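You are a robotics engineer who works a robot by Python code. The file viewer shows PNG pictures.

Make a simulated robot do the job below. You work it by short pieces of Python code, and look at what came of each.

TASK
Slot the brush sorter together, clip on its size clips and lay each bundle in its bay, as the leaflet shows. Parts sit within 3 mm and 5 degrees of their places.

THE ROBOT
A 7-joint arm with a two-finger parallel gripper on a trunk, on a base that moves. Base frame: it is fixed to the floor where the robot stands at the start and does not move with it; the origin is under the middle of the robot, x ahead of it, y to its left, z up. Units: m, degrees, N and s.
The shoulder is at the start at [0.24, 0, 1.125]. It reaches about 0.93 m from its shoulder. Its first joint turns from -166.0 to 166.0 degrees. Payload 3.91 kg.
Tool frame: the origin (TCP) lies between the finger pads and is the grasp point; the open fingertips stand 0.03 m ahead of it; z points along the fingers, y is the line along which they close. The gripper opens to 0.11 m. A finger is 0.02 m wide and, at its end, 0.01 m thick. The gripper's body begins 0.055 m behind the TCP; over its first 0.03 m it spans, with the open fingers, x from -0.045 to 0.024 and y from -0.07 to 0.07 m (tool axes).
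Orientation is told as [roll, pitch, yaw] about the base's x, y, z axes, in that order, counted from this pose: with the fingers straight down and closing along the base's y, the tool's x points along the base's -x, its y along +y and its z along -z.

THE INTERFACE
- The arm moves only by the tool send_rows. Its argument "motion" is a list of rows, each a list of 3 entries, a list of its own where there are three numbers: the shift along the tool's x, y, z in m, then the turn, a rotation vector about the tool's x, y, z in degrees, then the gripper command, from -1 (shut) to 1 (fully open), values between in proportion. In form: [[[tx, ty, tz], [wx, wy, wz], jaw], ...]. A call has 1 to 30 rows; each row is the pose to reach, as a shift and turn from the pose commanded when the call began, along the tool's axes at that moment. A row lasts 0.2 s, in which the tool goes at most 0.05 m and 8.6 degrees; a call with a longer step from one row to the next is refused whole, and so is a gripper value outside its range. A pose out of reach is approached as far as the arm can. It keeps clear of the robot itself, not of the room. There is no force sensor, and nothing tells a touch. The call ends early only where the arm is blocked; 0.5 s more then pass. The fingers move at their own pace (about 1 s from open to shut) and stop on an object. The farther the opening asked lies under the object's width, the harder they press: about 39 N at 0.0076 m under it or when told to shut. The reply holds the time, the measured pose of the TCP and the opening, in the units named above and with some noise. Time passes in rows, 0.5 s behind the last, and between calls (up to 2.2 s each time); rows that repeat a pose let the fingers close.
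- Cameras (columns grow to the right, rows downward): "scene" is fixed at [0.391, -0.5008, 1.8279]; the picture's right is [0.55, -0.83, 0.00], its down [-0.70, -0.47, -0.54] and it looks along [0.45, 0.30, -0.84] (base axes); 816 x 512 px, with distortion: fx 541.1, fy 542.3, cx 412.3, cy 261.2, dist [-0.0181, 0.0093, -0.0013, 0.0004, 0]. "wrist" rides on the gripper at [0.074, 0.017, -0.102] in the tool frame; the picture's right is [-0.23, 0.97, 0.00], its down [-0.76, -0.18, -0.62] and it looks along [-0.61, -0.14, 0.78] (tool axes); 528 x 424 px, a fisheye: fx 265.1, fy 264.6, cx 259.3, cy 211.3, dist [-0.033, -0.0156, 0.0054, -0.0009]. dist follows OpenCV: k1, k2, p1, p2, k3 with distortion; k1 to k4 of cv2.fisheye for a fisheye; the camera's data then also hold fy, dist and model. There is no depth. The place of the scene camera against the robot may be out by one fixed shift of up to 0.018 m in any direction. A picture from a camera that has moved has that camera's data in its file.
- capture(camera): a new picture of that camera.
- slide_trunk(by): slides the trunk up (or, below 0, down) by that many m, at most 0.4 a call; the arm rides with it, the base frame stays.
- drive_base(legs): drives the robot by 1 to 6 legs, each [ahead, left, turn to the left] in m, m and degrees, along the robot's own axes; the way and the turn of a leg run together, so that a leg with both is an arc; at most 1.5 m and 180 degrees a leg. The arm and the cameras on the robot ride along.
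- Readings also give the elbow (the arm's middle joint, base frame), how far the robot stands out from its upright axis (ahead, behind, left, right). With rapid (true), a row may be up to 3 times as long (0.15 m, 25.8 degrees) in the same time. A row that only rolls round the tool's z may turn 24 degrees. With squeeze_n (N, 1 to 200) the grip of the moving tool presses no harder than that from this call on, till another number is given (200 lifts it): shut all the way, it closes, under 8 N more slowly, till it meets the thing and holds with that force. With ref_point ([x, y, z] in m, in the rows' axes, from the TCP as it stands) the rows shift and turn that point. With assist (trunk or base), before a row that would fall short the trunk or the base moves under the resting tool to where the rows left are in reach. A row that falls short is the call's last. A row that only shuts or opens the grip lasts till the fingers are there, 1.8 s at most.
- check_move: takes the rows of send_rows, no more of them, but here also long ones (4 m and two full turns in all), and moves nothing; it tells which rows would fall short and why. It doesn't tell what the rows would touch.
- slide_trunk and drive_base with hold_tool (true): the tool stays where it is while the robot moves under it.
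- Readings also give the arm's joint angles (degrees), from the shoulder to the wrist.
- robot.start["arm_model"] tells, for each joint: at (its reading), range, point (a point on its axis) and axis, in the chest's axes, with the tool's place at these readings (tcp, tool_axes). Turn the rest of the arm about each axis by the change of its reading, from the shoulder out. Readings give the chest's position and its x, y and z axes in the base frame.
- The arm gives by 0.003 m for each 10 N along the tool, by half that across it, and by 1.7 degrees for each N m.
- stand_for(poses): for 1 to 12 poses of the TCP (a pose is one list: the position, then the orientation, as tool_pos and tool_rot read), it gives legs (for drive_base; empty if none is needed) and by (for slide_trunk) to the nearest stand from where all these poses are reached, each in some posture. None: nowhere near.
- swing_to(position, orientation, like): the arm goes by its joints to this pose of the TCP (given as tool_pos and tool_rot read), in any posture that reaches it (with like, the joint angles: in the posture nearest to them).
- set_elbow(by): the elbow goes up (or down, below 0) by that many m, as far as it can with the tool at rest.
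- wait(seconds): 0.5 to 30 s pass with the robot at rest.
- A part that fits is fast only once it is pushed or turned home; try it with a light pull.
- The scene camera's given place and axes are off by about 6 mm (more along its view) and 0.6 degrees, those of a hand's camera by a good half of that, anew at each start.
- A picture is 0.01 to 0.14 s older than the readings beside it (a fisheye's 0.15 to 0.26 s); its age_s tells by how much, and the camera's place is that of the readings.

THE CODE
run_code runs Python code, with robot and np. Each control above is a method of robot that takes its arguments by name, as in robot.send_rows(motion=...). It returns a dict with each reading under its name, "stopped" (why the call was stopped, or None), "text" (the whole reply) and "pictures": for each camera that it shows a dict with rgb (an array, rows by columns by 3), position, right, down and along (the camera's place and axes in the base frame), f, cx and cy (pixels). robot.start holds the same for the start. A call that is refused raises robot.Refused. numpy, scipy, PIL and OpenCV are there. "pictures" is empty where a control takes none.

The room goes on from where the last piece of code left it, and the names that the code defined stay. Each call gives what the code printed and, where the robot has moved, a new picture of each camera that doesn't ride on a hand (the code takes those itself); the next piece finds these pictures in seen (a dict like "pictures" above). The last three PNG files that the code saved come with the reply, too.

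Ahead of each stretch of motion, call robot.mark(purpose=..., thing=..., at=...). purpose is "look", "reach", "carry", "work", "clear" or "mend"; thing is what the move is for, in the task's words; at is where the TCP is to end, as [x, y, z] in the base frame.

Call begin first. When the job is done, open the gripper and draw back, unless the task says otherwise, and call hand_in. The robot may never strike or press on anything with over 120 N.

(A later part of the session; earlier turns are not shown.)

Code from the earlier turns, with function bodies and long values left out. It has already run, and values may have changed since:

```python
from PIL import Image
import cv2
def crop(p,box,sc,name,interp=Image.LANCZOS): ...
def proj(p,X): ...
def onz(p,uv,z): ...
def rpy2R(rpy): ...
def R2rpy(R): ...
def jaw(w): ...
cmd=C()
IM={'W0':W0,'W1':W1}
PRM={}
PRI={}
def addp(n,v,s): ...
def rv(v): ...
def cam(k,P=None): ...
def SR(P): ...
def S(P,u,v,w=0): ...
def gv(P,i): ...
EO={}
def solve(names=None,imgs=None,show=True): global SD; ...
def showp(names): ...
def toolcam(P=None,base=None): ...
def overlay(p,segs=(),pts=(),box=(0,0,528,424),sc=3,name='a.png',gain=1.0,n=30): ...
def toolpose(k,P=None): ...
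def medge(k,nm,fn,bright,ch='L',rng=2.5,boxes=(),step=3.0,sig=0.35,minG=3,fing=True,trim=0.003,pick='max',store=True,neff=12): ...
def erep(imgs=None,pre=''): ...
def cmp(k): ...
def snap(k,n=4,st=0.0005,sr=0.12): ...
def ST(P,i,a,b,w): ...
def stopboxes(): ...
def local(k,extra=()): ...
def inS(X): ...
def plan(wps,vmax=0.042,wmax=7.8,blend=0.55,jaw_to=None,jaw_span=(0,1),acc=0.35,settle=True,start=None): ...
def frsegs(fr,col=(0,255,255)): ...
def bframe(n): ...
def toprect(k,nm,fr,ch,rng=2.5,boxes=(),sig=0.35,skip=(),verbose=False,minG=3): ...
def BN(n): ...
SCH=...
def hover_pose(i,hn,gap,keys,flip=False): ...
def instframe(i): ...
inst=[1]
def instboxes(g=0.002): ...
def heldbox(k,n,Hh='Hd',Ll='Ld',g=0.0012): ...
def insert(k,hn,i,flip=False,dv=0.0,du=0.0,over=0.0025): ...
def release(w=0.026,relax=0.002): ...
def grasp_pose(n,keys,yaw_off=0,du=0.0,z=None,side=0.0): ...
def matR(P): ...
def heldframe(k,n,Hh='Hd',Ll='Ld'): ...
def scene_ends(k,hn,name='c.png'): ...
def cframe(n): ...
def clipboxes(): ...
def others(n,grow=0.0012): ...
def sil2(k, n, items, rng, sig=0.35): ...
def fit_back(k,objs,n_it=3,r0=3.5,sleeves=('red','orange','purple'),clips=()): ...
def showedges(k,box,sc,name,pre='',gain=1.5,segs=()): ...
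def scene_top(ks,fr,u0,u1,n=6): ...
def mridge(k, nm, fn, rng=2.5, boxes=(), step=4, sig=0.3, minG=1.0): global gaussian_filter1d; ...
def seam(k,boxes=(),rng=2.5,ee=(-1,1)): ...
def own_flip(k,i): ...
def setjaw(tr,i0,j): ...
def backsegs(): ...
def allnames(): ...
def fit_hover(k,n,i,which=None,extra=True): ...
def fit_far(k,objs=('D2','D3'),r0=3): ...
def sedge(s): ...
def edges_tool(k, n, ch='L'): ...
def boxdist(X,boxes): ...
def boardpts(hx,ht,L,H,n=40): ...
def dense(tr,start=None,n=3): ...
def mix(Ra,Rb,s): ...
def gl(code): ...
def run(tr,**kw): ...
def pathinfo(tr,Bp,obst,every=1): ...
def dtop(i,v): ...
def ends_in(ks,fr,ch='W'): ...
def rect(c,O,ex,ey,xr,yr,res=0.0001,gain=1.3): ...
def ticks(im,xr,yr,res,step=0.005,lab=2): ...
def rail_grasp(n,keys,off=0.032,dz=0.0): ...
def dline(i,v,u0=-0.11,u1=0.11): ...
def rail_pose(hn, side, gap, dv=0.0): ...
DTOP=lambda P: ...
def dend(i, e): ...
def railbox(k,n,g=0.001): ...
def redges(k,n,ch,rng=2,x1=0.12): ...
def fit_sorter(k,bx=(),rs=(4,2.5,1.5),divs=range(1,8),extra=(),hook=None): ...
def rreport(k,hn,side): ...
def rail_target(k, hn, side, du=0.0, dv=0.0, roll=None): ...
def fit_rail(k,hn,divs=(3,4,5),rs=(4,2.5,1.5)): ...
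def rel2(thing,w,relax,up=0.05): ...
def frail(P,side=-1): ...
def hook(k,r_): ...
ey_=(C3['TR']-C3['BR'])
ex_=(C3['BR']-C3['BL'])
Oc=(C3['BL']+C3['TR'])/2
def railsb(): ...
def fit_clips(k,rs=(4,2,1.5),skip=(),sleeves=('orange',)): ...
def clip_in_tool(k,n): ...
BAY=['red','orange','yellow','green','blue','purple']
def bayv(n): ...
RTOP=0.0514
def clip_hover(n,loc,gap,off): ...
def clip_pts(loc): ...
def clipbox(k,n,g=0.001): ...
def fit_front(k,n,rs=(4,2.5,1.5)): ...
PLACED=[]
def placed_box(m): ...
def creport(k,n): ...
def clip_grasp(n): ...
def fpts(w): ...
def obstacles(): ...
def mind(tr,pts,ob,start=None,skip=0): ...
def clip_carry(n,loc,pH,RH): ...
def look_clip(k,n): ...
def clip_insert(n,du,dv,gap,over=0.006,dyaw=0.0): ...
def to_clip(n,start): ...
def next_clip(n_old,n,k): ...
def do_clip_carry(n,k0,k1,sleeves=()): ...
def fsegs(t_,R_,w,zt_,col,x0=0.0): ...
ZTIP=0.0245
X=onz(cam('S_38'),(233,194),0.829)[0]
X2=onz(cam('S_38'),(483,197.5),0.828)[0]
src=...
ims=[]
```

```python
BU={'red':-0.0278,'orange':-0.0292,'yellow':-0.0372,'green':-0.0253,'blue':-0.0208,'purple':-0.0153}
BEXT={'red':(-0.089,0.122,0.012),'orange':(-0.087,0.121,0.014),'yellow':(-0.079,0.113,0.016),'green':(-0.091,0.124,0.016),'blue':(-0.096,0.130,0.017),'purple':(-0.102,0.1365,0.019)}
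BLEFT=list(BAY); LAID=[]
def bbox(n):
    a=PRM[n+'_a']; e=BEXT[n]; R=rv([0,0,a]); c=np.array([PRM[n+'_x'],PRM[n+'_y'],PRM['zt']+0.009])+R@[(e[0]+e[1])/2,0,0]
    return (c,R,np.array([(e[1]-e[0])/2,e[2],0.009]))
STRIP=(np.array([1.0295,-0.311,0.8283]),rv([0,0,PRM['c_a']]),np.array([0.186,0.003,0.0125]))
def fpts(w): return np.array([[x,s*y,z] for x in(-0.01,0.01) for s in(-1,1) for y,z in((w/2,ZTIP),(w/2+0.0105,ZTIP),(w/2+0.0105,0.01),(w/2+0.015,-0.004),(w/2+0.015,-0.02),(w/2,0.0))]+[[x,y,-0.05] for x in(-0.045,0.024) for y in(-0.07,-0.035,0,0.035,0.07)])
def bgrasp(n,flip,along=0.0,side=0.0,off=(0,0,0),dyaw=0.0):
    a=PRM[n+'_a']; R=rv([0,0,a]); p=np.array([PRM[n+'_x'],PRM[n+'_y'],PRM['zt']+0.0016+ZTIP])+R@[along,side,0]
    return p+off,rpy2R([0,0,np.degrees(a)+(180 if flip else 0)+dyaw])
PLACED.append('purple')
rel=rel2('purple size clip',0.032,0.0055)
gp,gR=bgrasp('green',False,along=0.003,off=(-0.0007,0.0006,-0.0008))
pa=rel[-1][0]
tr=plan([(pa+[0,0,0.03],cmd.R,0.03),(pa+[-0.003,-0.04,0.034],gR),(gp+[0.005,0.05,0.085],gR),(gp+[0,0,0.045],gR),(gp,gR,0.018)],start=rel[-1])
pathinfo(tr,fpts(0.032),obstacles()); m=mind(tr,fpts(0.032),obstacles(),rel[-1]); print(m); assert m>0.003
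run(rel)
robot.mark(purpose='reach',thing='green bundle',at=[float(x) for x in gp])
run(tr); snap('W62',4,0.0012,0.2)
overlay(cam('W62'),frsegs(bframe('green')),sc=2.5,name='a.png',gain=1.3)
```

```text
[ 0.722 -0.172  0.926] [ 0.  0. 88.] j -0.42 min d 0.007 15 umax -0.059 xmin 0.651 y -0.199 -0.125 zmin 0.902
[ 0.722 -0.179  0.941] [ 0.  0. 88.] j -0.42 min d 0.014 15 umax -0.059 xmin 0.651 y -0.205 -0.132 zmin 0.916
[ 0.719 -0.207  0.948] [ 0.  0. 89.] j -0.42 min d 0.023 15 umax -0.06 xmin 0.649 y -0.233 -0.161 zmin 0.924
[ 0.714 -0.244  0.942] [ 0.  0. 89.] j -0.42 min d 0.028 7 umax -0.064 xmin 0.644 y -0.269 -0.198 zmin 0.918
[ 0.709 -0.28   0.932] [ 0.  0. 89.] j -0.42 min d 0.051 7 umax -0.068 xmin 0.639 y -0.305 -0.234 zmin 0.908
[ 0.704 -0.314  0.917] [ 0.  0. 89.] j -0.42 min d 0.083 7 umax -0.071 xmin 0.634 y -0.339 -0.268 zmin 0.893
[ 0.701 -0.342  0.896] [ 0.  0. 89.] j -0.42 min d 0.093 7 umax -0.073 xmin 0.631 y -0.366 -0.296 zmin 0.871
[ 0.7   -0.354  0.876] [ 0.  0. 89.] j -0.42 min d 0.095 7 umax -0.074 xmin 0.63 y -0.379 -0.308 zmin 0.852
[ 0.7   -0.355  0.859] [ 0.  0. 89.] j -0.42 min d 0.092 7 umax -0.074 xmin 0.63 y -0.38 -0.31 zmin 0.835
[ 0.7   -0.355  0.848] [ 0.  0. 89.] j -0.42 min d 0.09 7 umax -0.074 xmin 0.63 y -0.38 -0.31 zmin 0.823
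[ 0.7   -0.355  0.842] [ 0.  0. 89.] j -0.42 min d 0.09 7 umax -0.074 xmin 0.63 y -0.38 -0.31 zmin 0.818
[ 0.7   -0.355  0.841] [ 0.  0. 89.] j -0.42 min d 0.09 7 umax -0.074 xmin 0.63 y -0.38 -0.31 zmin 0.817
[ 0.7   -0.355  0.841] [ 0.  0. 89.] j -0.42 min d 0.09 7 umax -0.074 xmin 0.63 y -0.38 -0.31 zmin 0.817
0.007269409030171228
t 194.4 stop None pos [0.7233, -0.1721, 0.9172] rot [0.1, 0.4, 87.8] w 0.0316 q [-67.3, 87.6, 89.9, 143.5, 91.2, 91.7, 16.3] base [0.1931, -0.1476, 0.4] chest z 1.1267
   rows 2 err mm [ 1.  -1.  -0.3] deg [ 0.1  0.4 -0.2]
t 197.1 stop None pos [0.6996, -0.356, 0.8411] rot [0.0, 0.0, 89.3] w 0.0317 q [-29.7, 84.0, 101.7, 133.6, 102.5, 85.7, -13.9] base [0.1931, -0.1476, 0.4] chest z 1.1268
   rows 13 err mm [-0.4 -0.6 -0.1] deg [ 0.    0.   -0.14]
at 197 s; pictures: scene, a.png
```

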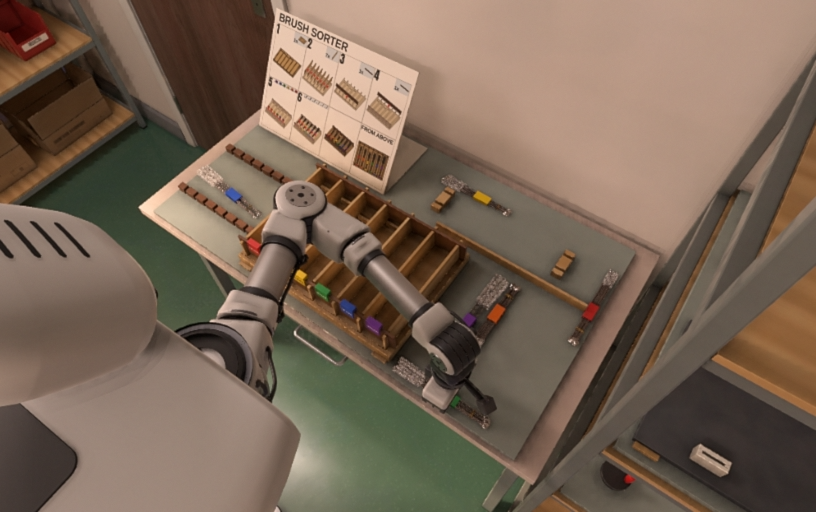

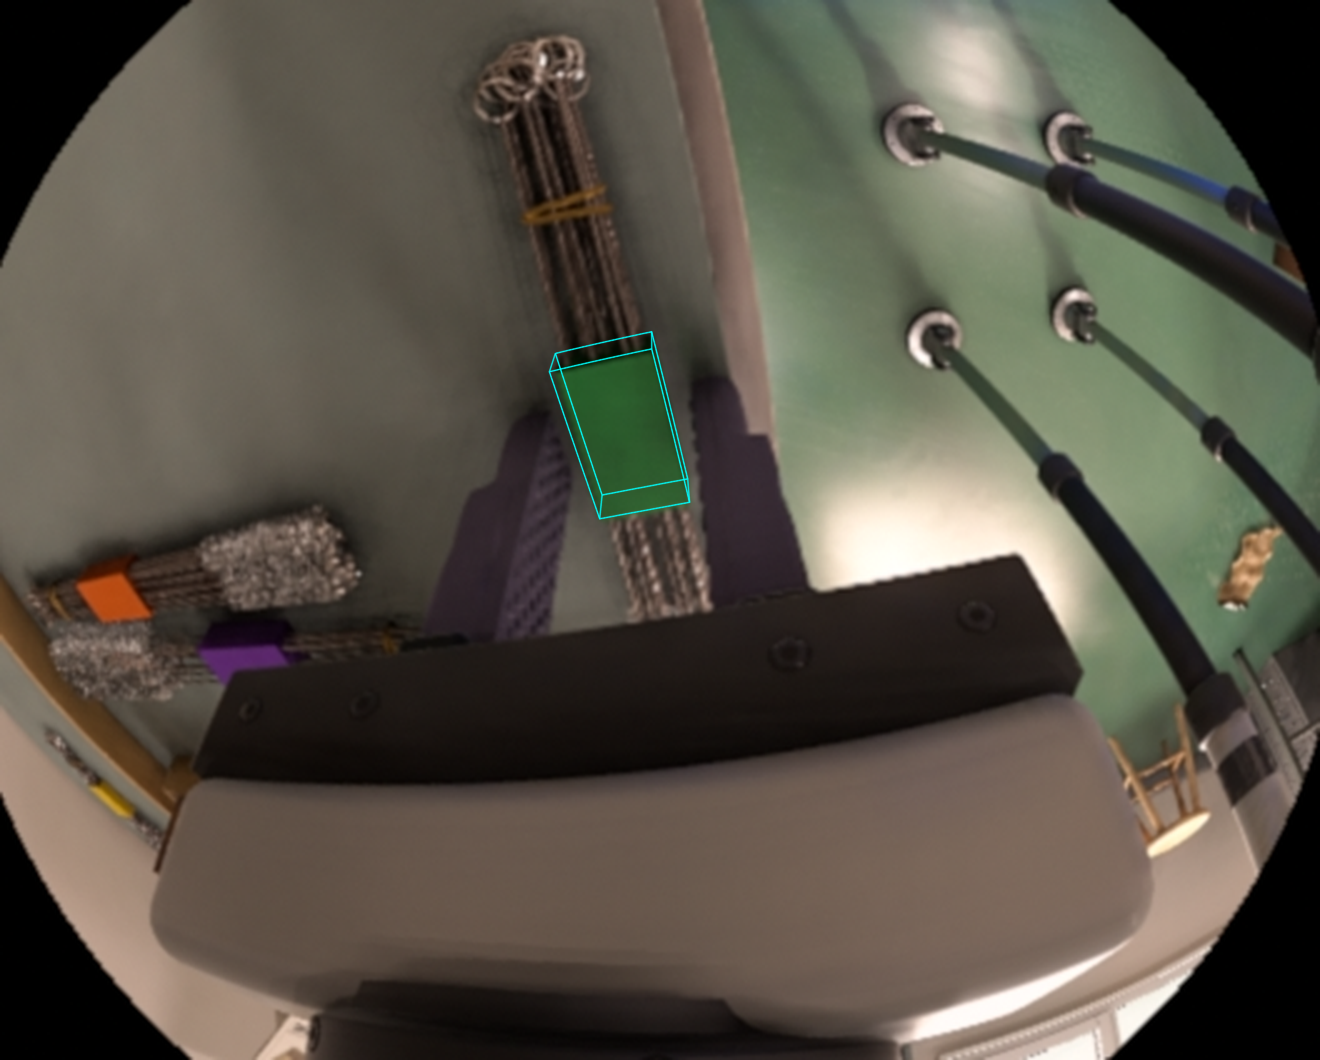

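```python
BIN={}
def fit_b(k,ns,rs=(4,2,1.5)):
    for r_ in rs:
        for n in ns: toprect(k,n,bframe(n),SCH[n],r_,sig=0.5,boxes=[(STRIP[0],STRIP[1],STRIP[2]+0.001)])
        local(k)
    cmp(k); erep([k])
def b_in_tool(k,n):
    t_,R_=toolpose(k); l=R_.T@(np.array([PRM[n+'_x'],PRM[n+'_y'],PRM[n+'_zt']])-t_)
    return l,np.degrees(PRM[n+'_a'])-R2rpy(R_)[2],t_[2]-PRM['zt']
def held_view(k,n,name='a.png'):
    tc=toolcam(base=IM[k]); R_=tc['Rc']; tc.update(right=R_[:,0],down=R_[:,1],along=R_[:,2]); l=BIN[n]['loc']
    xr=(-0.075,0.125); yr=(-0.03,0.03)
    im=ticks(rect(tc,[0,0,l[2]],[1,0,0],[0,-1,0],xr,yr,0.00012,gain=1.8),xr,yr,0.00012,0.002,5)
    for x in(l[0]-0.0203,l[0]+0.0203):
        cx=int(round((x-xr[0])/0.00012)); cv2.line(im,(cx,120),(cx,380),(255,255,0),1)
    cy=int(round(yr[1]/0.00012)); cv2.line(im,(30,cy),(im.shape[1],cy),(0,255,255),1)
    Image.fromarray(im).save(name)
def bclose(n,k0,k1,flip):
    l,da,h=b_in_tool(k0,n); print('in tool',(l*1000).round(2),'da',round(da,2),'h',round(h,4))
    BIN[n]=dict(loc=l,h=h,flip=flip,cmdz=cmd.p[2],R=cmd.R.copy()); BLEFT.remove(n)
    robot.mark(purpose='reach',thing=n+' bundle',at=[float(x) for x in cmd.p])
    r=run([(cmd.p,cmd.R,-1)]); snap(k1,4,0.0012,0.2); held_view(k1,n)
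fit_b('W62',['green','orange'])
bclose('green','W62','W63',False)
```

```text
W62 fit [ 0.7012 -0.3558  0.8412] [ 0.02  0.16 89.24] | read [-1.6 -0.2 -0.1] [ 0.16 -0.02  0.06] | cmd [-1.2  0.4 -0. ] [ 0.16 -0.02  0.2 ]
W62/green:tu-1 n36 -0.42±0.33 | W62/green:tu+1 n22 0.50±0.21 | W62/green:tv-1 n21 -0.25±0.09 | W62/green:tv+1 n18 0.32±0.12 | W62/orange:tu-1 n12 -0.03±0.16 | W62/orange:tu+1 n12 0.04±0.05 | W62/orange:tv-1 n10 -0.05±0.06 | W62/orange:tv+1 n11 0.05±0.07 | 
in tool [ 3.2   0.45 13.96] da 0.2 h 0.0253
t 197.9 stop None pos [0.6995, -0.356, 0.8411] rot [0.0, 0.0, 89.3] w 0.0205 q [-29.7, 84.0, 101.7, 133.6, 102.5, 85.7, -13.9] base [0.1931, -0.1476, 0.4] chest z 1.1267
   rows 1 err mm [-0.5 -0.6 -0.1] deg [ 0.    0.   -0.14]
at 198 s; pictures: scene, a.png
```

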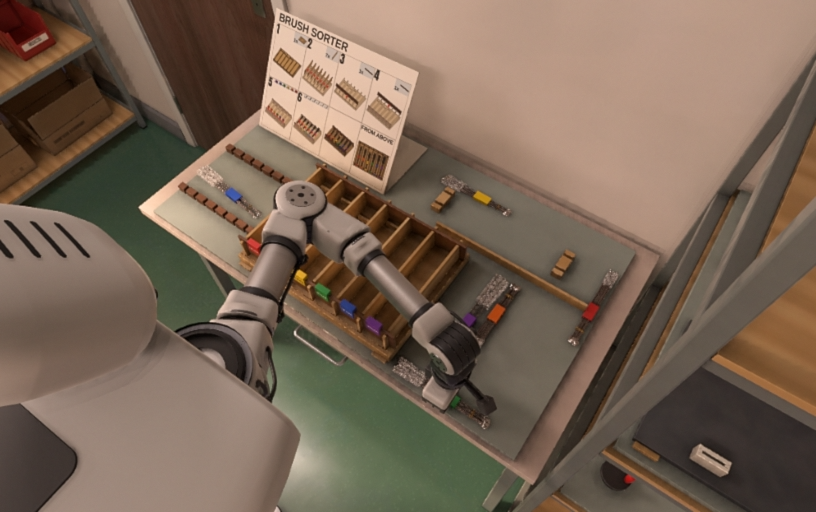

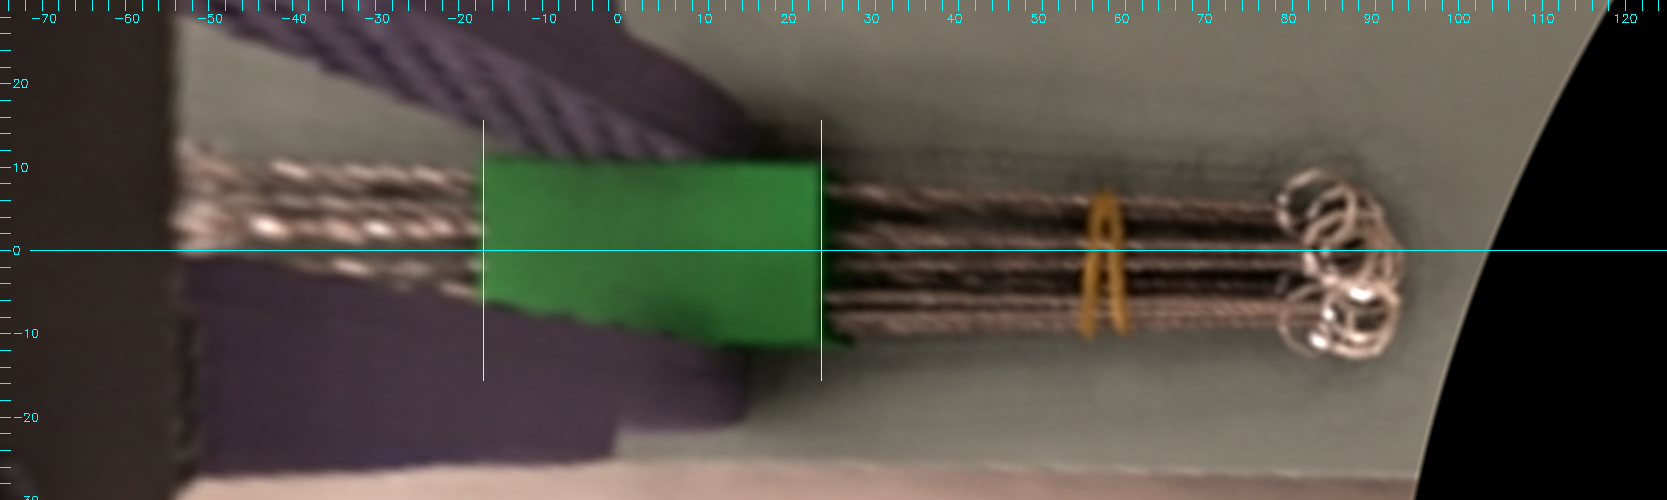

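```python
def bpts(n):
    b=BIN[n]; e=BEXT[n]; s=1 if b['flip'] else -1; l=b['loc']; out=[]
    for x in np.linspace(e[0],e[1],24):
        w=e[2] if x>0.045 else 0.0115
        for y in(-w,0,w):
            for z in(b['h'],b['h']-0.014): out.append([l[0]+s*x,y,z])
    return np.array(out)
def bay_pose(n,gap,off=(0,0,0),dyaw=0.0):
    b=BIN[n]; R=SR(PRM)@rpy2R([0,0,180 if b['flip'] else 0])
    p=S(PRM,BU[n],bayv(n),b['h']+gap)-R@[b['loc'][0],0,0]
    return p+off,rv([0,0,np.radians(dyaw)])@R
def walls(): return instboxes(0)+railsb()+[placed_box(m) for m in PLACED]+stopboxes()
def yawR(y): return rpy2R([0,0,y])
def bcheck(n,tr,extra=()):
    ob=walls()+list(extra); a=[boxdist(p+bpts(n)@R.T,ob).min() for p,R,j in dense(tr)]; b=[boxdist(p+fpts(0.0205)@R.T,ob).min() for p,R,j in dense(tr)]
    for i,(p,R,j) in enumerate(tr): print(p.round(3),R2rpy(R).round(1),round(min(a[3*i:3*i+3]),4),round(min(b[3*i:3*i+3]),4))
    return min(a),min(b)
print([ (c.round(3),h.round(4)) for c,R,h in stopboxes()])
n='green'; pH,RH=bay_pose(n,0.005,off=(-0.0006,0.0008,-0.0005),dyaw=0.0)
pa=cmd.p.copy(); Ra=cmd.R.copy()
top=pH.copy(); top[2]=0.952
tr=plan([(pa+[0,0,0.02],Ra,0.025),(pa+[0.004,0,0.085],mix(Ra,RH,0.04)),(np.array([0.735,-0.30,0.955]),mix(Ra,RH,0.3)),(top+[0,0,0.006],RH),(top-[0,0,0.03],RH,0.02),(pH,RH,0.018)])
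print(bcheck(n,tr))
```

```text
[(array([0.964, 0.141, 0.849]), array([0.0048, 0.0218, 0.0088])), (array([0.96 , 0.077, 0.849]), array([0.0048, 0.0218, 0.0088])), (array([0.942, 0.014, 0.849]), array([0.0048, 0.0218, 0.0088])), (array([ 0.963, -0.051,  0.849]), array([0.0048, 0.0218, 0.0088]))]
[ 0.7   -0.355  0.851] [ 0.   0.  89.3] 0.0143 0.0904
[ 0.701 -0.355  0.874] [ 0.   0.  88.6] 0.0139 0.0919
[ 0.704 -0.354  0.91 ] [ 0.   0.  85.9] 0.0132 0.0992
[ 0.711 -0.342  0.932] [ 0.   0.  80.2] 0.0078 0.1115
[ 0.721 -0.324  0.942] [ 0.   0.  72.5] 0.0162 0.0919
[ 0.732 -0.305  0.951] [ 0.   0.  64.7] 0.0254 0.0739
[ 0.743 -0.279  0.955] [ 0.   0.  56.9] 0.0325 0.0536
[ 0.755 -0.249  0.956] [ 0.   0.  49.1] 0.0354 0.0423
[ 0.766 -0.218  0.956] [ 0.   0.  41.3] 0.036 0.0369
[ 0.778 -0.187  0.956] [ 0.   0.  33.5] 0.0306 0.0351
[ 0.79  -0.156  0.957] [ 0.   0.  25.7] 0.0274 0.0377
[ 0.802 -0.125  0.957] [ 0.   0.  17.9] 0.0277 0.0379
[ 0.814 -0.094  0.957] [ 0.   0.1 10.1] 0.028 0.0383
[ 0.825 -0.064  0.957] [0.  0.1 2.7] 0.0277 0.038
[ 0.832 -0.048  0.948] [ 0.   0.1 -1.4] 0.0186 0.0296
[ 0.832 -0.046  0.929] [ 0.   0.1 -1.9] 0.0029 0.0126
[ 0.832 -0.046  0.91 ] [ 0.   0.1 -1.9] 0.0029 0.0074
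[ 0.832 -0.046  0.892] [ 0.   0.1 -1.9] 0.0029 0.0034
[ 0.832 -0.046  0.88 ] [ 0.   0.1 -1.9] 0.003 0.0029
[ 0.832 -0.046  0.873] [ 0.   0.1 -1.9] 0.0052 0.0029
[ 0.832 -0.046  0.872] [ 0.   0.1 -1.9] 0.0052 0.0029
[ 0.832 -0.046  0.872] [ 0.   0.1 -1.9] 0.0052 0.0029
(np.float64(0.0029015193107864035), np.float64(0.002872324417224205))
at 198 s; pictures: none, as the robot has not moved
```

```python
pH,RH=bay_pose(n,0.005,off=(0.0003,0.0008,-0.0005),dyaw=0.0); top=pH.copy(); top[2]=0.952
tr=plan([(pa+[0,0,0.02],Ra,0.025),(pa+[0.003,0,0.096],mix(Ra,RH,0.04)),(np.array([0.735,-0.30,0.957]),mix(Ra,RH,0.3)),(top+[0,0,0.008],RH),(top-[0,0,0.03],RH,0.02),(pH,RH,0.018)])
print(min(boxdist(p+bpts(n)@R.T,walls()).min() for p,R,j in dense(tr[:12])))
robot.mark(purpose='carry',thing='green bundle',at=[float(x) for x in pH])
run(tr); snap('W64',6,0.0012,0.2)
overlay(cam('W64'),sum([frsegs(instframe(i)) for i in range(3,7)],[])+frsegs(frail,(255,255,0)),sc=2.5,name='a.png',gain=1.6)
```

```text
0.011784845215242618
t 202.6 stop None pos [0.8331, -0.0447, 0.8725] rot [-0.1, -0.1, -1.7] w 0.0205 q [-75.1, 81.1, 92.2, 120.6, 98.8, 92.5, 136.6] base [0.1931, -0.1476, 0.4] chest z 1.1247
   rows 23 err mm [-0.2  1.   0.2] deg [-0.13 -0.16  0.22]
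at 203 s; pictures: scene, a.png
```

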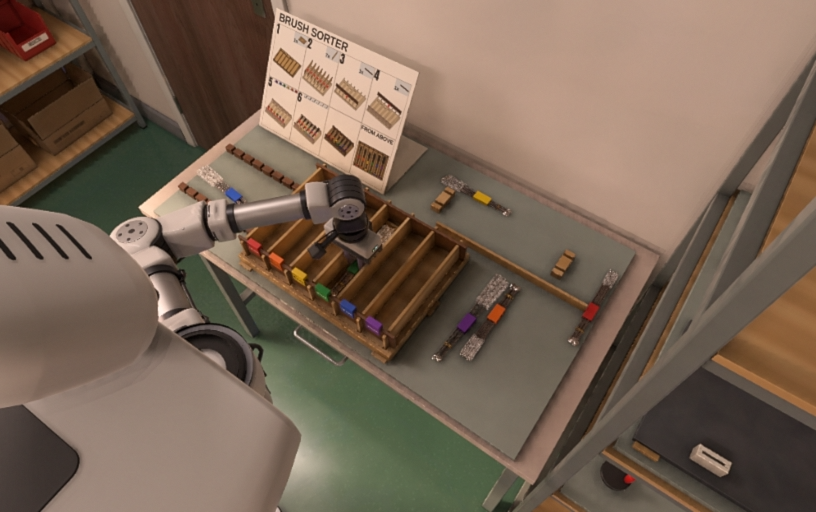

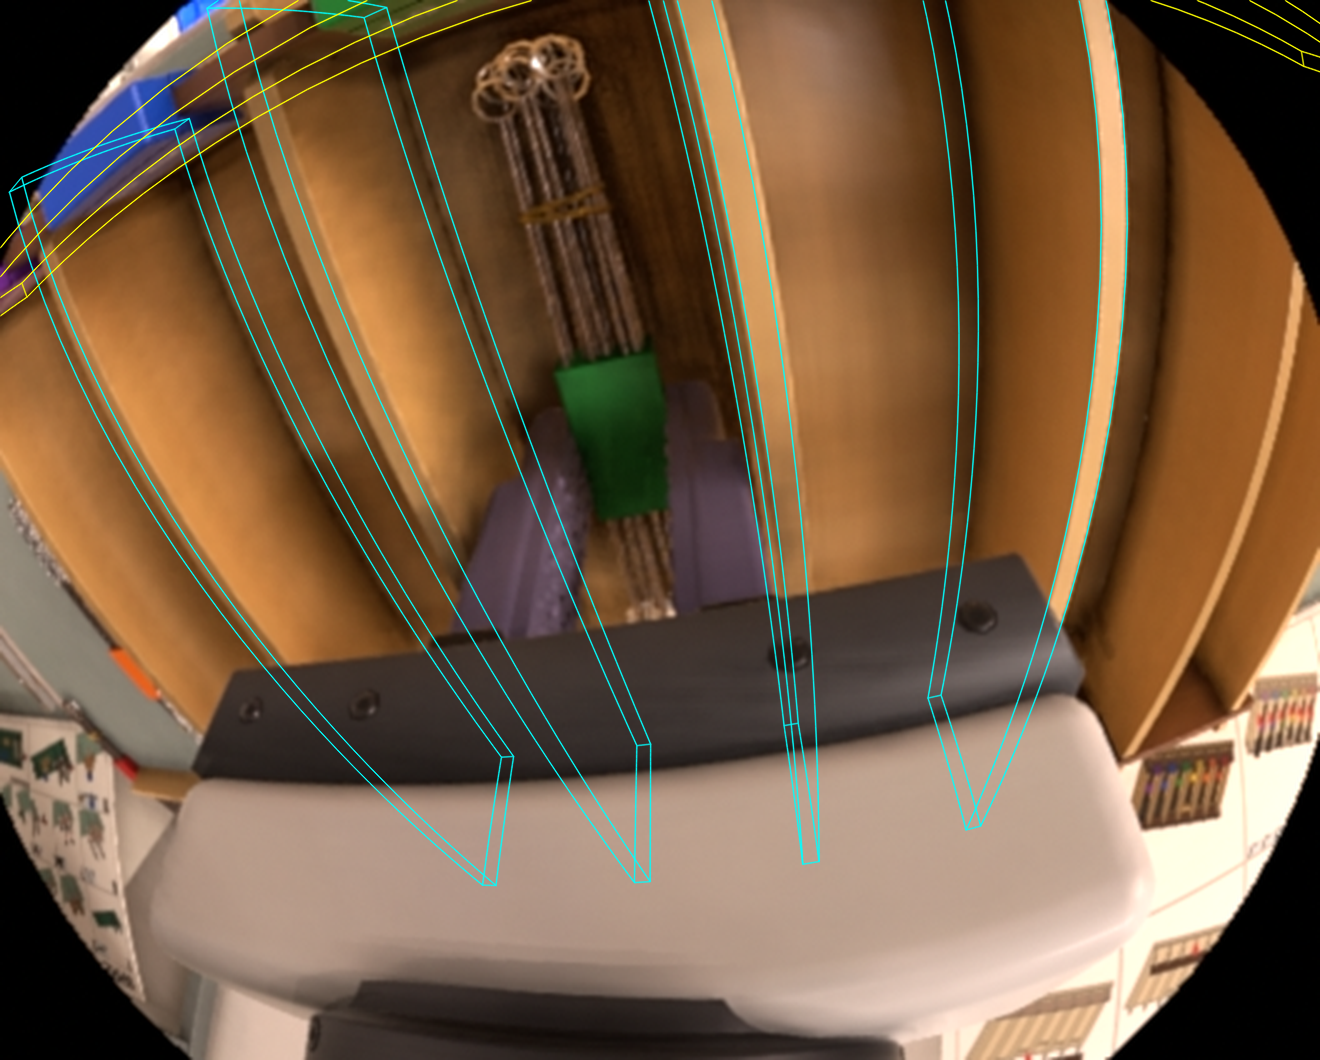

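```python
def cfr(m): return lambda P:(S(P,-0.1278,bayv(m),RTOP+0.0095-0.015),SR(P)@rv([0,0,np.pi/2]),np.array([0.016,0.00655,0.015]))
def fit_bay(k,rs=(4,2.5,1.5)):
    cp=inS(cam(k)['position']); pb=[placed_box(m) for m in PLACED]
    for r_ in rs:
        for i in range(1,8):
            if abs(gv(PRM,i)-cp[1])>0.16: continue
            ob=[(c,R,h+0.0005) for c,R,h in [instframe(j)(PRM) for j in inst if j!=i]]
            far=1 if gv(PRM,i)>cp[1] else -1
            for v in(-1,1):
                if v!=far and far<0: EO.pop((k,'dt%d%+d'%(i,v)),None); continue
                medge(k,'dt%d%+d'%(i,v),dline(i,v,-0.118,0.118),SR(PRM)@[0,-v,0],'L',r_,ob+pb,sig=0.6)
        bx=instboxes(0.002)
        for side,uu in((-1,-0.1278),(1,0.128)):
            medge(k,'Rbot%+d'%side,(lambda side,uu:lambda P:(S(P,uu-side*0.003,-0.2,0.0),S(P,uu-side*0.003,0.2,0.0)))(side,uu),SR(PRM)@[-side,0,0],'L',r_,bx+pb+stopboxes(),sig=1.0,minG=2)
        for m in PLACED: toprect(k,'P'+m,cfr(m),SCH[m],r_,sig=0.7)
        for i in range(1,5):
            if i-1<len(BAY) and BAY[i-1] in LAID: continue
            for s in(-1,1): medge(k,'st%d%+d'%(i,s),(lambda i,s:lambda P:(ST(P,i,s,-1,1),ST(P,i,s,1,1)))(i,s),SR(PRM)@[-s,0,0],'L',r_,instboxes(0.001),step=1.5,sig=0.8,neff=3)
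        local(k)
    cmp(k); erep([k])
def breport(k,n):
    t_,R_=toolpose(k); b=BIN[n]; X=inS(t_+R_@[b['loc'][0],0,b['h']])-[BU[n],bayv(n),0]
    yaw=(R2rpy(R_)[2]-np.degrees(PRM['sa'])+90)%180-90
    print('sleeve du,dv,gap',(X*1000).round(2),'yaw',round(yaw,2)); return X,yaw
fit_bay('W64'); Xb,yb=breport('W64','green')
showedges('W64',(0,0,528,300),2.8,'a.png',gain=1.8)
```

```text
W64 fit [ 0.8342 -0.0462  0.8732] [-0.12 -0.05 -1.74] | read [-1.1  1.5 -0.7] [ 0.02 -0.06  0.04] | cmd [-0.9  0.5 -1. ] [ 0.16  0.1  -0.19]
W64/dt2-1 n62 -0.03±0.07 | W64/dt2+1 n57 0.03±0.08 | W64/dt3-1 n68 -0.17±0.05 | W64/dt3+1 n68 0.18±0.11 | W64/dt4-1 n63 -0.28±0.11 | W64/dt4+1 n74 0.32±0.22 | W64/dt5-1 n63 -0.02±0.08 | W64/dt6-1 n58 0.04±0.09 | W64/Pgreen:tu-1 n10 -0.43±0.26 | W64/Pblue:tu-1 n30 0.28±0.45 | W64/Pblue:tv+1 n9 0.17±0.11 | 
sleeve du,dv,gap [1.27 0.27 5.47] yaw 0.19
at 203 s; pictures: a.png
```

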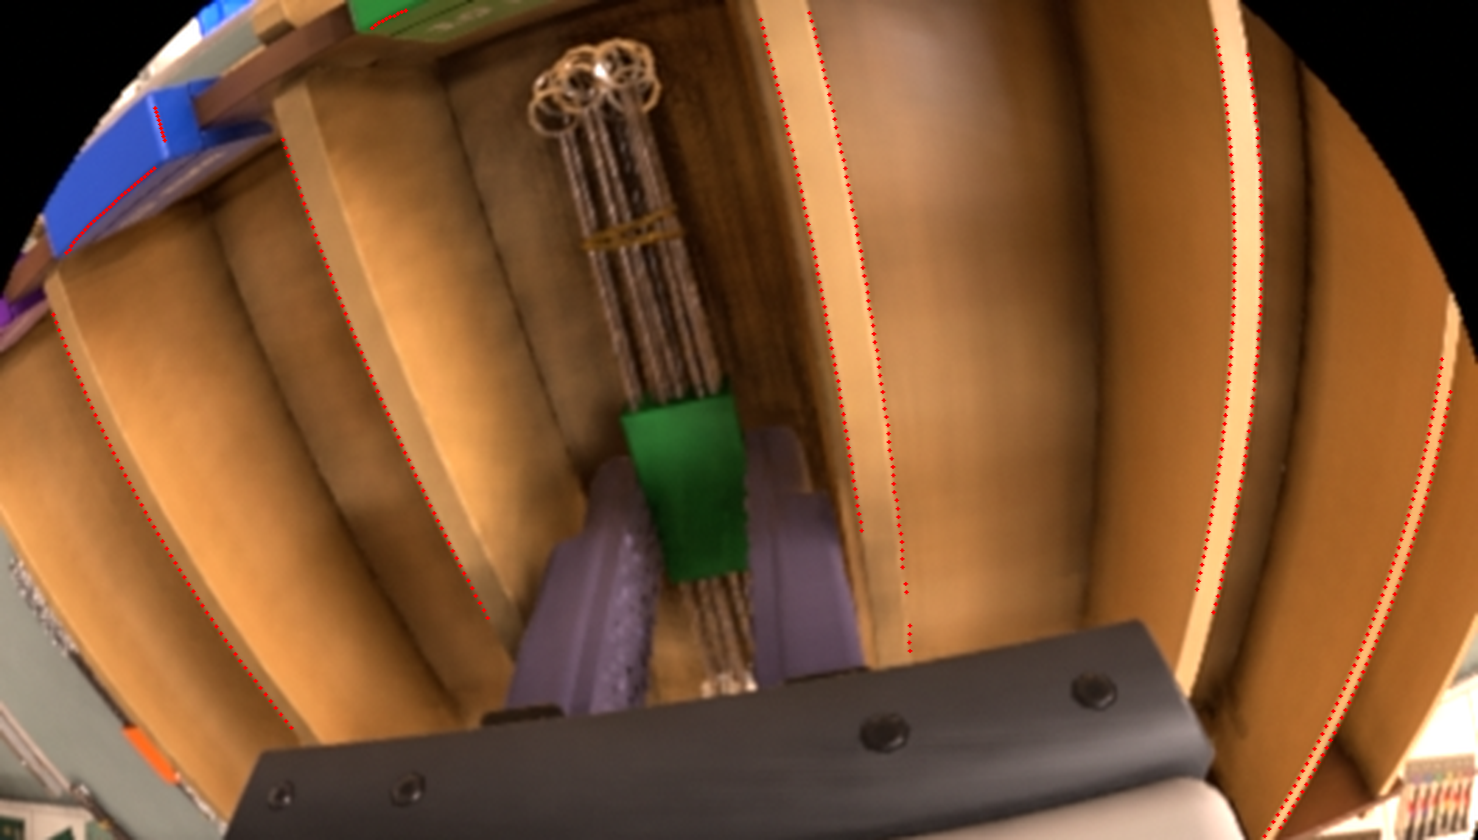

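```python
def prof_edges(p,ys,lo,hi):
    m=(ys>lo)&(ys<hi); y=ys[m]; q=p[m]; base=np.percentile(q,8); pk=np.percentile(q,97 if hi-lo<0.04 else 80); th=(base+pk)/2
    i=np.where(q>th)[0]; a,b=i[0],i[-1]
    ya=np.interp(th,[q[a-1],q[a]],[y[a-1],y[a]]); yb=np.interp(th,[q[b+1],q[b]],[y[b+1],y[b]]); return (ya+yb)/2,abs(ya-yb)
for kk in('W4','W2','W3'):
    xr=(-0.22,0.22); yr=(-0.16,0.16); res=0.0002
    im=rect(cam(kk),Oc,ex_/0.42,ey_/0.298,xr,yr,res,gain=1.5).astype(float); xs=np.arange(xr[0],xr[1],res); ys=np.arange(yr[1],yr[0],-res)
    out=[]
    for i,n in enumerate(BAY):
        x0=(i-2.5)*0.0645-0.003*(kk!='W2')*(1-i/5); col=im[:,(xs>x0-0.005)&(xs<x0+0.005)].mean(1)
        chn={'red':[1,-0.8,-0.2],'orange':[1,-0.5,-0.5],'yellow':[0.5,0.5,-1],'green':[-0.5,1,-0.5],'blue':[-0.5,-0.5,1],'purple':[0.3,-1,0.7]}[n]
        try:
            s_,L_=prof_edges(col@chn,ys,BU[n]-0.035,BU[n]+0.035)
            m=(ys>0.122)&(ys<0.141); q=col[m].sum(1); wq=np.clip(np.percentile(q,45)-q,0,None); rb=(ys[m]*wq).sum()/wq.sum()
            m=(ys>-0.142)&(ys<-0.112); q=(col@chn)[m]; wq=np.clip(q-(q.max()+np.percentile(q,20))/2,0,None); cf=(ys[m]*wq).sum()/wq.sum()
            u_=-0.128+(s_-cf)*0.256/(rb-cf); out.append((n,round(s_*1000,1),round(L_*1000,1),round(cf*1000,1),round(rb*1000,1),'->',round(u_*1000,1)))
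        except Exception as e: out.append((n,'x'))
    print(kk); [print('  ',o_) for o_ in out]
```

```text
W4
   ('red', np.float64(-26.7), np.float64(38.2), np.float64(-136.6), np.float64(138.4), '->', np.float64(-25.6))
   ('orange', np.float64(-27.9), np.float64(39.1), np.float64(-128.3), np.float64(130.1), '->', np.float64(-28.5))
   ('yellow', np.float64(-35.7), np.float64(38.7), np.float64(-128.0), np.float64(130.7), '->', np.float64(-36.7))
   ('green', np.float64(-24.0), np.float64(39.0), np.float64(-127.5), np.float64(130.4), '->', np.float64(-25.2))
   ('blue', np.float64(-18.7), np.float64(40.4), np.float64(-127.6), np.float64(130.3), '->', np.float64(-19.9))
   ('purple', np.float64(-13.2), np.float64(39.1), np.float64(-127.1), np.float64(128.2), '->', np.float64(-13.8))
W2
   ('red', np.float64(-23.4), np.float64(37.9), np.float64(-124.7), np.float64(133.4), '->', np.float64(-27.5))
   ('orange', np.float64(-26.2), np.float64(39.3), np.float64(-126.4), np.float64(131.5), '->', np.float64(-28.5))
   ('yellow', np.float64(-32.6), np.float64(36.9), np.float64(-125.0), np.float64(130.6), '->', np.float64(-35.5))
   ('green', np.float64(-22.2), np.float64(37.2), np.float64(-125.0), np.float64(132.7), '->', np.float64(-25.9))
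   ('blue', np.float64(-17.3), np.float64(41.2), np.float64(-127.8), np.float64(131.8), '->', np.float64(-19.0))
   ('purple', np.float64(-12.2), np.float64(39.6), np.float64(-124.9), np.float64(124.3), '->', np.float64(-12.3))
W3
   ('red', 'x')
   ('orange', 'x')
   ('yellow', np.float64(-47.8), np.float64(32.0), np.float64(-128.3), np.float64(130.4), '->', np.float64(-48.3))
   ('green', np.float64(-23.6), np.float64(39.3), np.float64(-127.4), np.float64(130.5), '->', np.float64(-24.9))
   ('blue', np.float64(-17.9), np.float64(40.3), np.float64(-127.5), np.float64(130.5), '->', np.float64(-19.3))
   ('purple', np.float64(-12.7), np.float64(39.4), np.float64(-126.2), np.float64(125.7), '->', np.float64(-12.6))
at 203 s; pictures: none, as the robot has not moved
```

```python
BU.update(red=-0.0273,orange=-0.0284,yellow=-0.0362,green=-0.0250,blue=-0.0197,purple=-0.0142)
def bset(n,k,w=0.0245):
    X,yaw=breport(k,n); p=cmd.p-SR(PRM)@X-[0,0,0.0004]; R=rv([0,0,-np.radians(yaw)])@cmd.R
    robot.mark(purpose='carry',thing=n+' bundle',at=[float(x) for x in p])
    run([(p+[0,0,0.002],R,-1),(p,R,-1)])
    robot.mark(purpose='clear',thing=n+' bundle',at=[float(x) for x in p+[0,0,0.08]])
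    run([(p,R,jaw(w))]); LAID.append(n)
def out_of_bay(): 
    pa=cmd.p.copy(); return [(pa+[0,0,0.02],cmd.R,0.03),(pa+[0,0,0.078],cmd.R)]
def fcheck(tr,extra=(),show=False):
    ob=walls()+list(extra); d=[boxdist(p+fpts((j+1)*0.055)@R.T,ob).min() for p,R,j in dense(tr)]
    if show:
        for i,(p,R,j) in enumerate(tr): print(p.round(4),R2rpy(R).round(1),round((j+1)*55,1),round(min(d[3*i:3*i+3]),4))
    return min(d)
bset('green','W64')
snap('W65',4,0.0012,0.2)
gp,gR=bgrasp('purple',False,along=0.003,side=0.0008,off=(-0.0009,0.0006,-0.0005))
tr=plan(out_of_bay()+[(cmd.p+[0,-0.03,0.085],cmd.R),(gp+[0,0.055,0.108],gR),(gp+[0,0.004,0.07],gR),(gp+[0,0,0.02],gR,0.025)])
tr=setjaw(tr,4,jaw(0.028))
print(fcheck(tr,[bbox(m) for m in BLEFT],True))
crop(IM['W65'],(130,0,350,260),4,'a.png')
```

```text
sleeve du,dv,gap [0.97 0.27 5.47] yaw 0.19
t 203.3 stop None pos [0.8339, -0.0459, 0.8677] rot [0.0, 0.0, -2.4] w 0.0205 q [-75.1, 80.9, 92.9, 120.7, 99.4, 92.1, 137.0] base [0.1931, -0.1476, 0.4] chest z 1.1249
   rows 2 err mm [1.6 0.  1.3] deg [-0.03 -0.06 -0.29]
t 204.1 stop None pos [0.8335, -0.0457, 0.8677] rot [0.0, 0.1, -2.4] w 0.0245 q [-75.1, 80.9, 92.9, 120.7, 99.3, 92.2, 137.0] base [0.1931, -0.1476, 0.4] chest z 1.1248
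   rows 1 err mm [1.2 0.2 1.3] deg [-0.03  0.04 -0.29]
[ 0.8323 -0.0459  0.8773] [ 0.   0.1 -2.1] 24.5 0.0011
[ 0.8323 -0.0461  0.9009] [ 0.   0.1 -2.1] 24.5 0.0012
[ 0.8324 -0.0527  0.934 ] [ 0.   0.1 -2.1] 24.5 0.0043
[ 0.8339 -0.0805  0.9491] [ 0.   0.1 -2.3] 24.5 0.0201
[ 0.8385 -0.1188  0.9509] [ 0.   0.  -2.8] 28.0 0.0308
[ 0.8441 -0.158   0.9505] [ 0.   0.  -3.4] 28.0 0.0317
[ 0.8498 -0.1971  0.95  ] [ 0.   0.  -4.1] 28.0 0.0312
[ 0.8549 -0.2356  0.9475] [ 0.   0.  -4.6] 28.0 0.0287
[ 0.8573 -0.2701  0.9337] [ 0.   0.  -4.9] 28.0 0.0269
[ 0.8576 -0.2952  0.9111] [ 0.   0.  -4.9] 28.0 0.0437
[ 0.8576 -0.3035  0.8876] [ 0.   0.  -4.9] 28.0 0.0292
[ 0.8576 -0.3051  0.8712] [ 0.   0.  -4.9] 28.0 0.0128
[ 0.8576 -0.3057  0.863 ] [ 0.   0.  -4.9] 28.0 0.0046
[ 0.8576 -0.3058  0.8615] [ 0.   0.  -4.9] 28.0 0.0031
[ 0.8576 -0.3058  0.8615] [ 0.   0.  -4.9] 28.0 0.0031
0.0010821950608194638
at 204 s; pictures: scene, a.png
```

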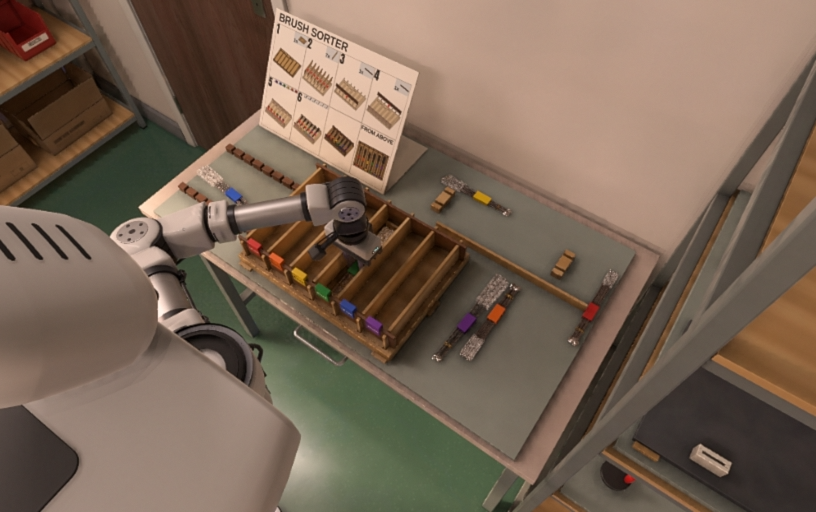

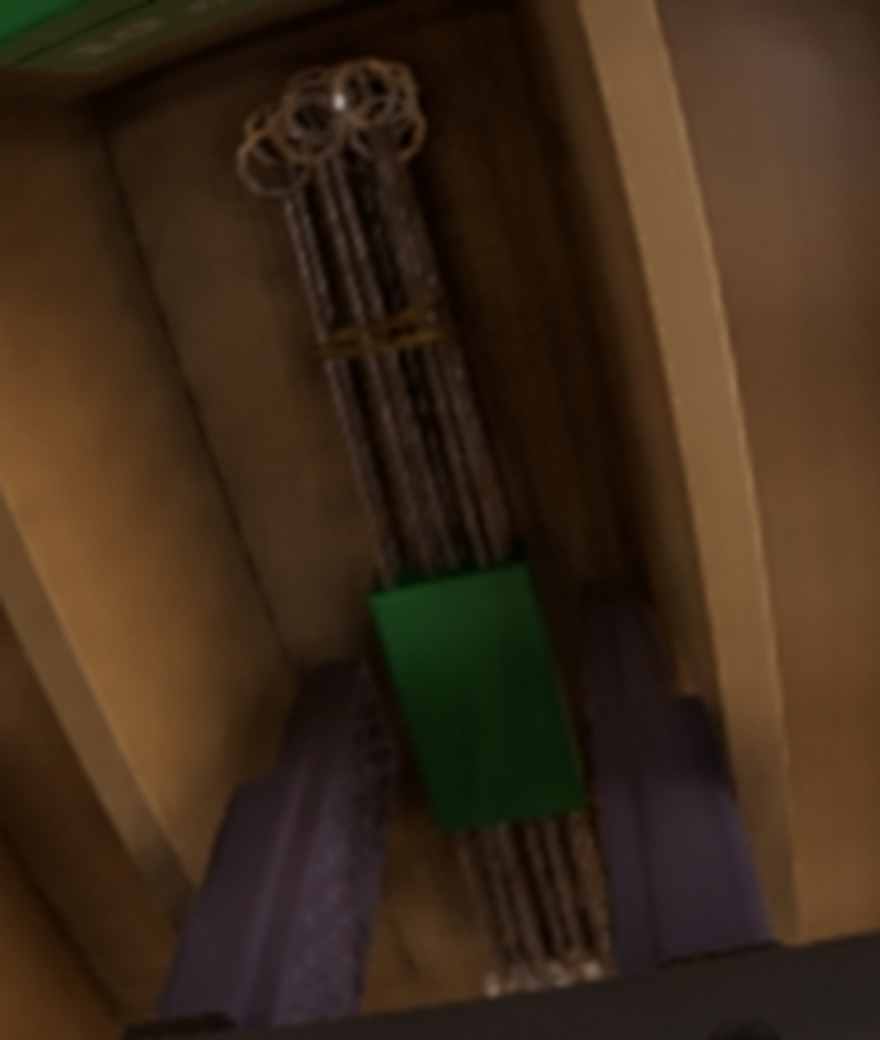

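```python
def laid_frame(n):
    return lambda P:(S(P,P['L'+n+'_u'],P['L'+n+'_v'],P[n+'_zt']-P['zt']-0.005),SR(P)@rv([0,0,P['L'+n+'_a']]),np.array([P['bL'],P[n+'_w'],0.01])/2)
def fit_laid(k,n,pose=True):
    if pose: fit_bay(k)
    if 'L'+n+'_u' not in PRM: addp('L'+n+'_u',BU[n],0.003); addp('L'+n+'_v',bayv(n),0.003); addp('L'+n+'_a',0,0.03)
    for r_ in(3,2,1.5):
        toprect(k,'L'+n,laid_frame(n),SCH[n],r_,sig=0.5,boxes=instboxes(0.0005),minG=1.5)
        solve(['L'+n+s for s in('_u','_v','_a')],imgs=[k],show=False)
    print(n,'laid du,dv mm',round((PRM['L'+n+'_u']-BU[n])*1000,2),round((PRM['L'+n+'_v']-bayv(n))*1000,2),'yaw',round(np.degrees(PRM['L'+n+'_a']),2)); erep([k],'L'+n)
    return abs(PRM['L'+n+'_u']-BU[n]),abs(PRM['L'+n+'_v']-bayv(n))
e_=fit_laid('W65','green'); assert max(e_)<0.0022
run(tr[:3]) if False else None
robot.mark(purpose='reach',thing='purple bundle',at=[float(x) for x in gp])
run(tr); snap('W66',4,0.0012,0.2); fit_b('W66',['purple','orange'])
print(b_in_tool('W66','purple'))
overlay(cam('W66'),frsegs(bframe('purple'))+frsegs(bframe('orange')),sc=2.5,name='a.png',gain=1.3)
```

```text
W65 fit [ 0.8332 -0.0457  0.8684] [-0.55 -0.33 -2.29] | read [ 0.3  0.  -0.7] [ 0.57  0.4  -0.11] | cmd [-0.9 -0.2 -2. ] [0.6  0.37 0.18]
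W65/dt2-1 n57 0.33±0.26 | W65/dt2+1 n54 0.47±0.36 | W65/dt3-1 n68 -0.81±0.12 | W65/dt3+1 n67 -0.34±0.15 | W65/dt4-1 n33 1.30±0.80 | W65/dt5-1 n60 -0.12±0.19 | W65/dt6-1 n56 -0.26±0.27 | W65/Pgreen:tu-1 n16 -0.34±0.49 | W65/Pblue:tu-1 n25 0.21±0.23 | 
green laid du,dv mm 0.33 1.29 yaw 0.3
W65/Lgreen:tu-1 n10 -0.35±0.27 | W65/Lgreen:tu+1 n10 0.26±0.23 | W65/Lgreen:tv-1 n21 -0.40±0.16 | W65/Lgreen:tv+1 n12 0.64±0.16 | 
t 207.3 stop None pos [0.8581, -0.3061, 0.8616] rot [-0.3, 0.0, -4.8] w 0.0277 q [-36.3, 82.0, 93.2, 112.6, 98.6, 89.9, 108.7] base [0.1931, -0.1476, 0.4] chest z 1.1226
   rows 15 err mm [ 0.5 -0.3  0.1] deg [-0.3   0.    0.14]
W66 fit [ 0.8584 -0.3071  0.8609] [-0.28  0.03 -4.77] | read [-0.3  1.   0.7] [-0.02 -0.03 -0.03] | cmd [-0.8  1.3  0.6] [ 0.28 -0.06 -0.17]
W66/purple:tu-1 n33 -0.33±0.43 | W66/purple:tu+1 n11 0.24±0.04 | W66/purple:tv-1 n18 -0.21±0.22 | W66/purple:tv+1 n14 0.27±0.14 | W66/orange:tu-1 n12 -0.09±0.12 | 
(array([0.003 , 0.    , 0.0312]), np.float64(-0.17281011136147395), np.float64(0.044980166231252006))
at 207 s; pictures: scene, a.png
```

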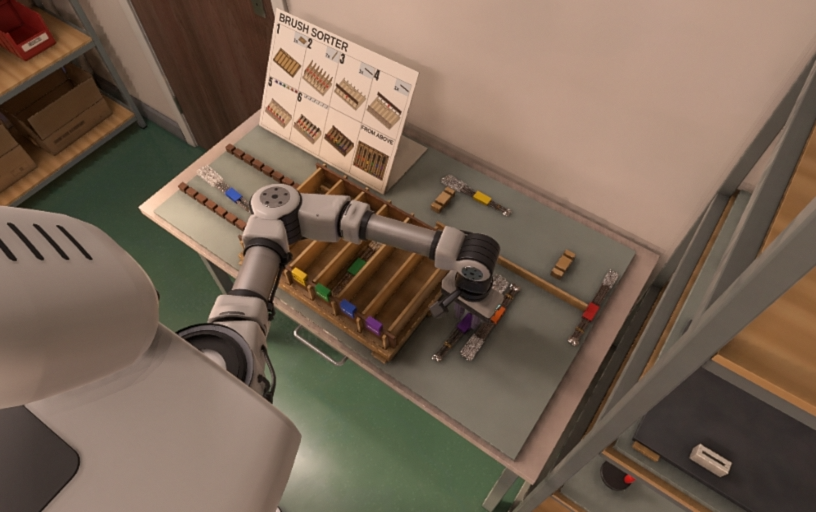

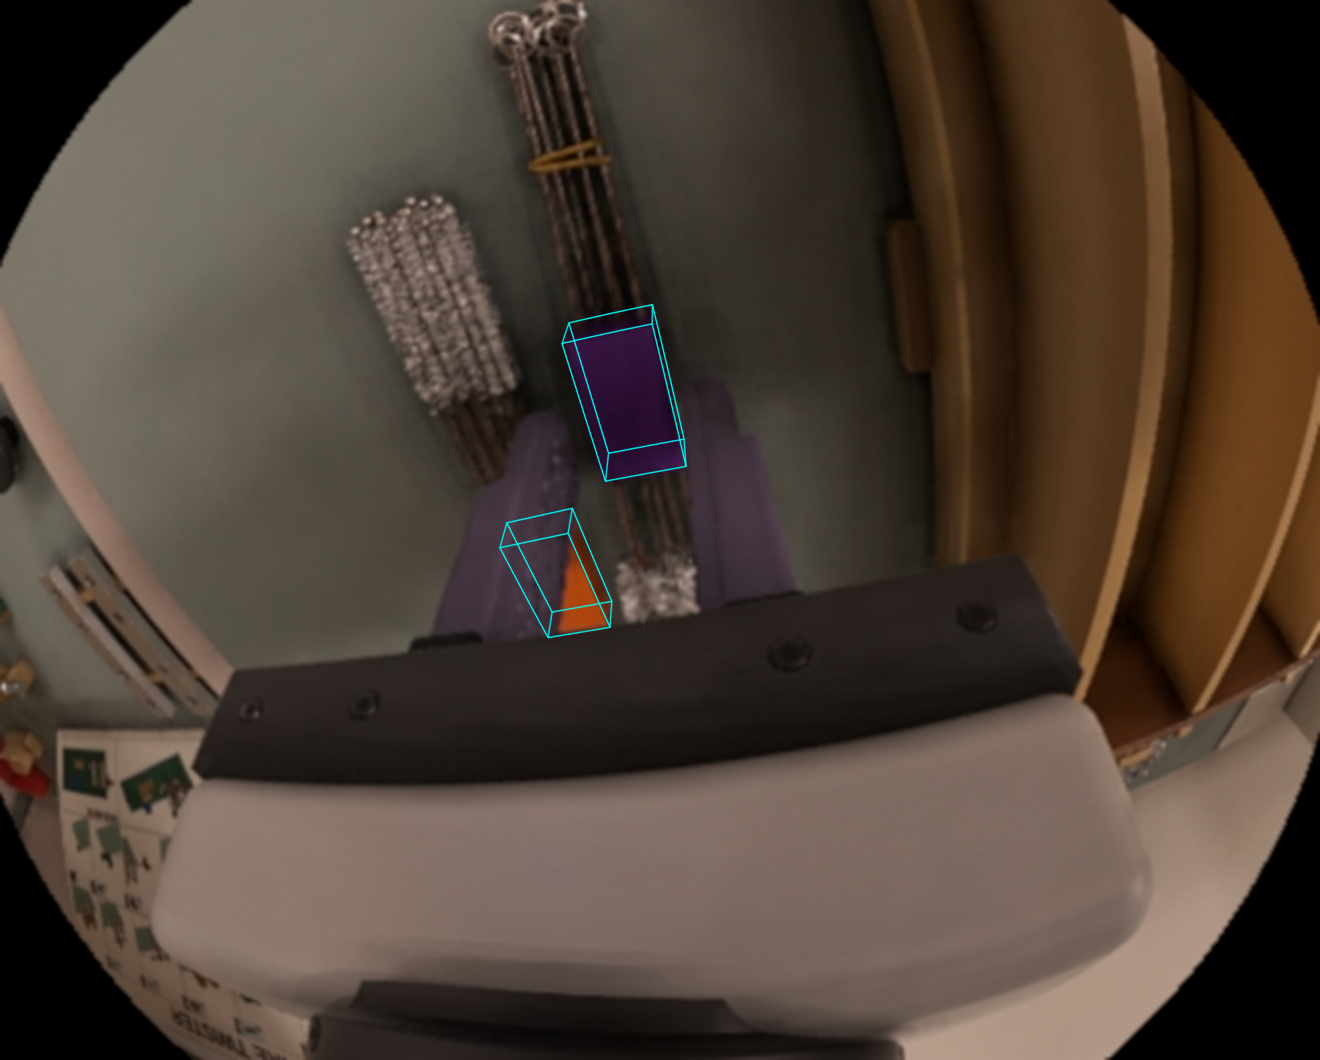

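```python
def sleeve_in_hand(k,n,z):
    # ends and sides of the sleeve's top, in the tool frame, at the known depth z
    t_,R_=toolpose(k); l=BIN[n]['loc'].copy(); l[2]=z; out={}
    for it in range(3):
        res={}
        for s in(-1,1):
            fn=lambda P:(t_+R_@[l[0]+s*0.02,-0.007,z],t_+R_@[l[0]+s*0.02,0.004,z])
            r_=medge(k,'x',fn,-s*R_[:,0],SCH[n],3 if it==0 else 1.5,step=1.0,store=False,fing=False,trim=0.0005,minG=1.0,pick='max')
            c=cam(k); a=proj(c,[t_+R_@[l[0]+s*0.02,0,z],t_+R_@[l[0]+s*0.02+0.001,0,z]]); sc_=np.linalg.norm(a[1]-a[0])
            res[s]=None if r_ is None else -s*r_[1]/sc_
        vals=[v for v in res.values() if v is not None]; l[0]+=np.mean(vals)/1000
    print('sleeve x mm',round(l[0]*1000,2),res); return l[0]
def bdown_close(n,k0,k1,flip,side=0.0,h=0.0261):
    l,da,h0=b_in_tool(k0,n); t_,R_=toolpose(k0)
    p=cmd.p+R_[:,1]*l[1]+rv([0,0,PRM[n+'_a']])[:,1]*side-[0,0,h0-h]; R=rv([0,0,np.radians((da+90)%180-90)])@cmd.R
    robot.mark(purpose='reach',thing=n+' bundle',at=[float(x) for x in p])
    tr=plan([(p,R,0.016)],settle=False)
    l[2]=h-(PRM[n+'_zt']-PRM['zt']); BIN[n]=dict(loc=l,h=h,flip=flip); BLEFT.remove(n)
    run(tr+[(p,R,cmd.j),(p,R,-1)]); snap(k1,4,0.0012,0.2); held_view(k1,n)
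    return sleeve_in_hand(k1,n,l[2])
print(sleeve_in_hand('W63','green',BIN['green']['loc'][2]),sleeve_in_hand('W64','green',BIN['green']['loc'][2]))
x_=bdown_close('purple','W66','W67',False,side=0.0006)
```

```text
sleeve x mm 2.99 {-1: np.float64(-0.5850063688955053), 1: np.float64(0.568853620280896)}
sleeve x mm 3.22 {-1: np.float64(-0.4731720226767496), 1: np.float64(0.4763935728478121)}
0.0029906196589230176 0.0032197955296645727
t 208.9 stop None pos [0.8588, -0.3053, 0.8434] rot [-0.2, 0.0, -5.3] w 0.0199 q [-36.5, 80.9, 95.2, 112.1, 100.3, 88.4, 109.4] base [0.1931, -0.1476, 0.4] chest z 1.1226
   rows 5 err mm [ 1.2 -0.1  0.8] deg [-0.2   0.   -0.18]
sleeve x mm 2.91 {-1: np.float64(-0.4576088382332313), 1: np.float64(0.45570975523408397)}
at 209 s; pictures: scene, a.png
```

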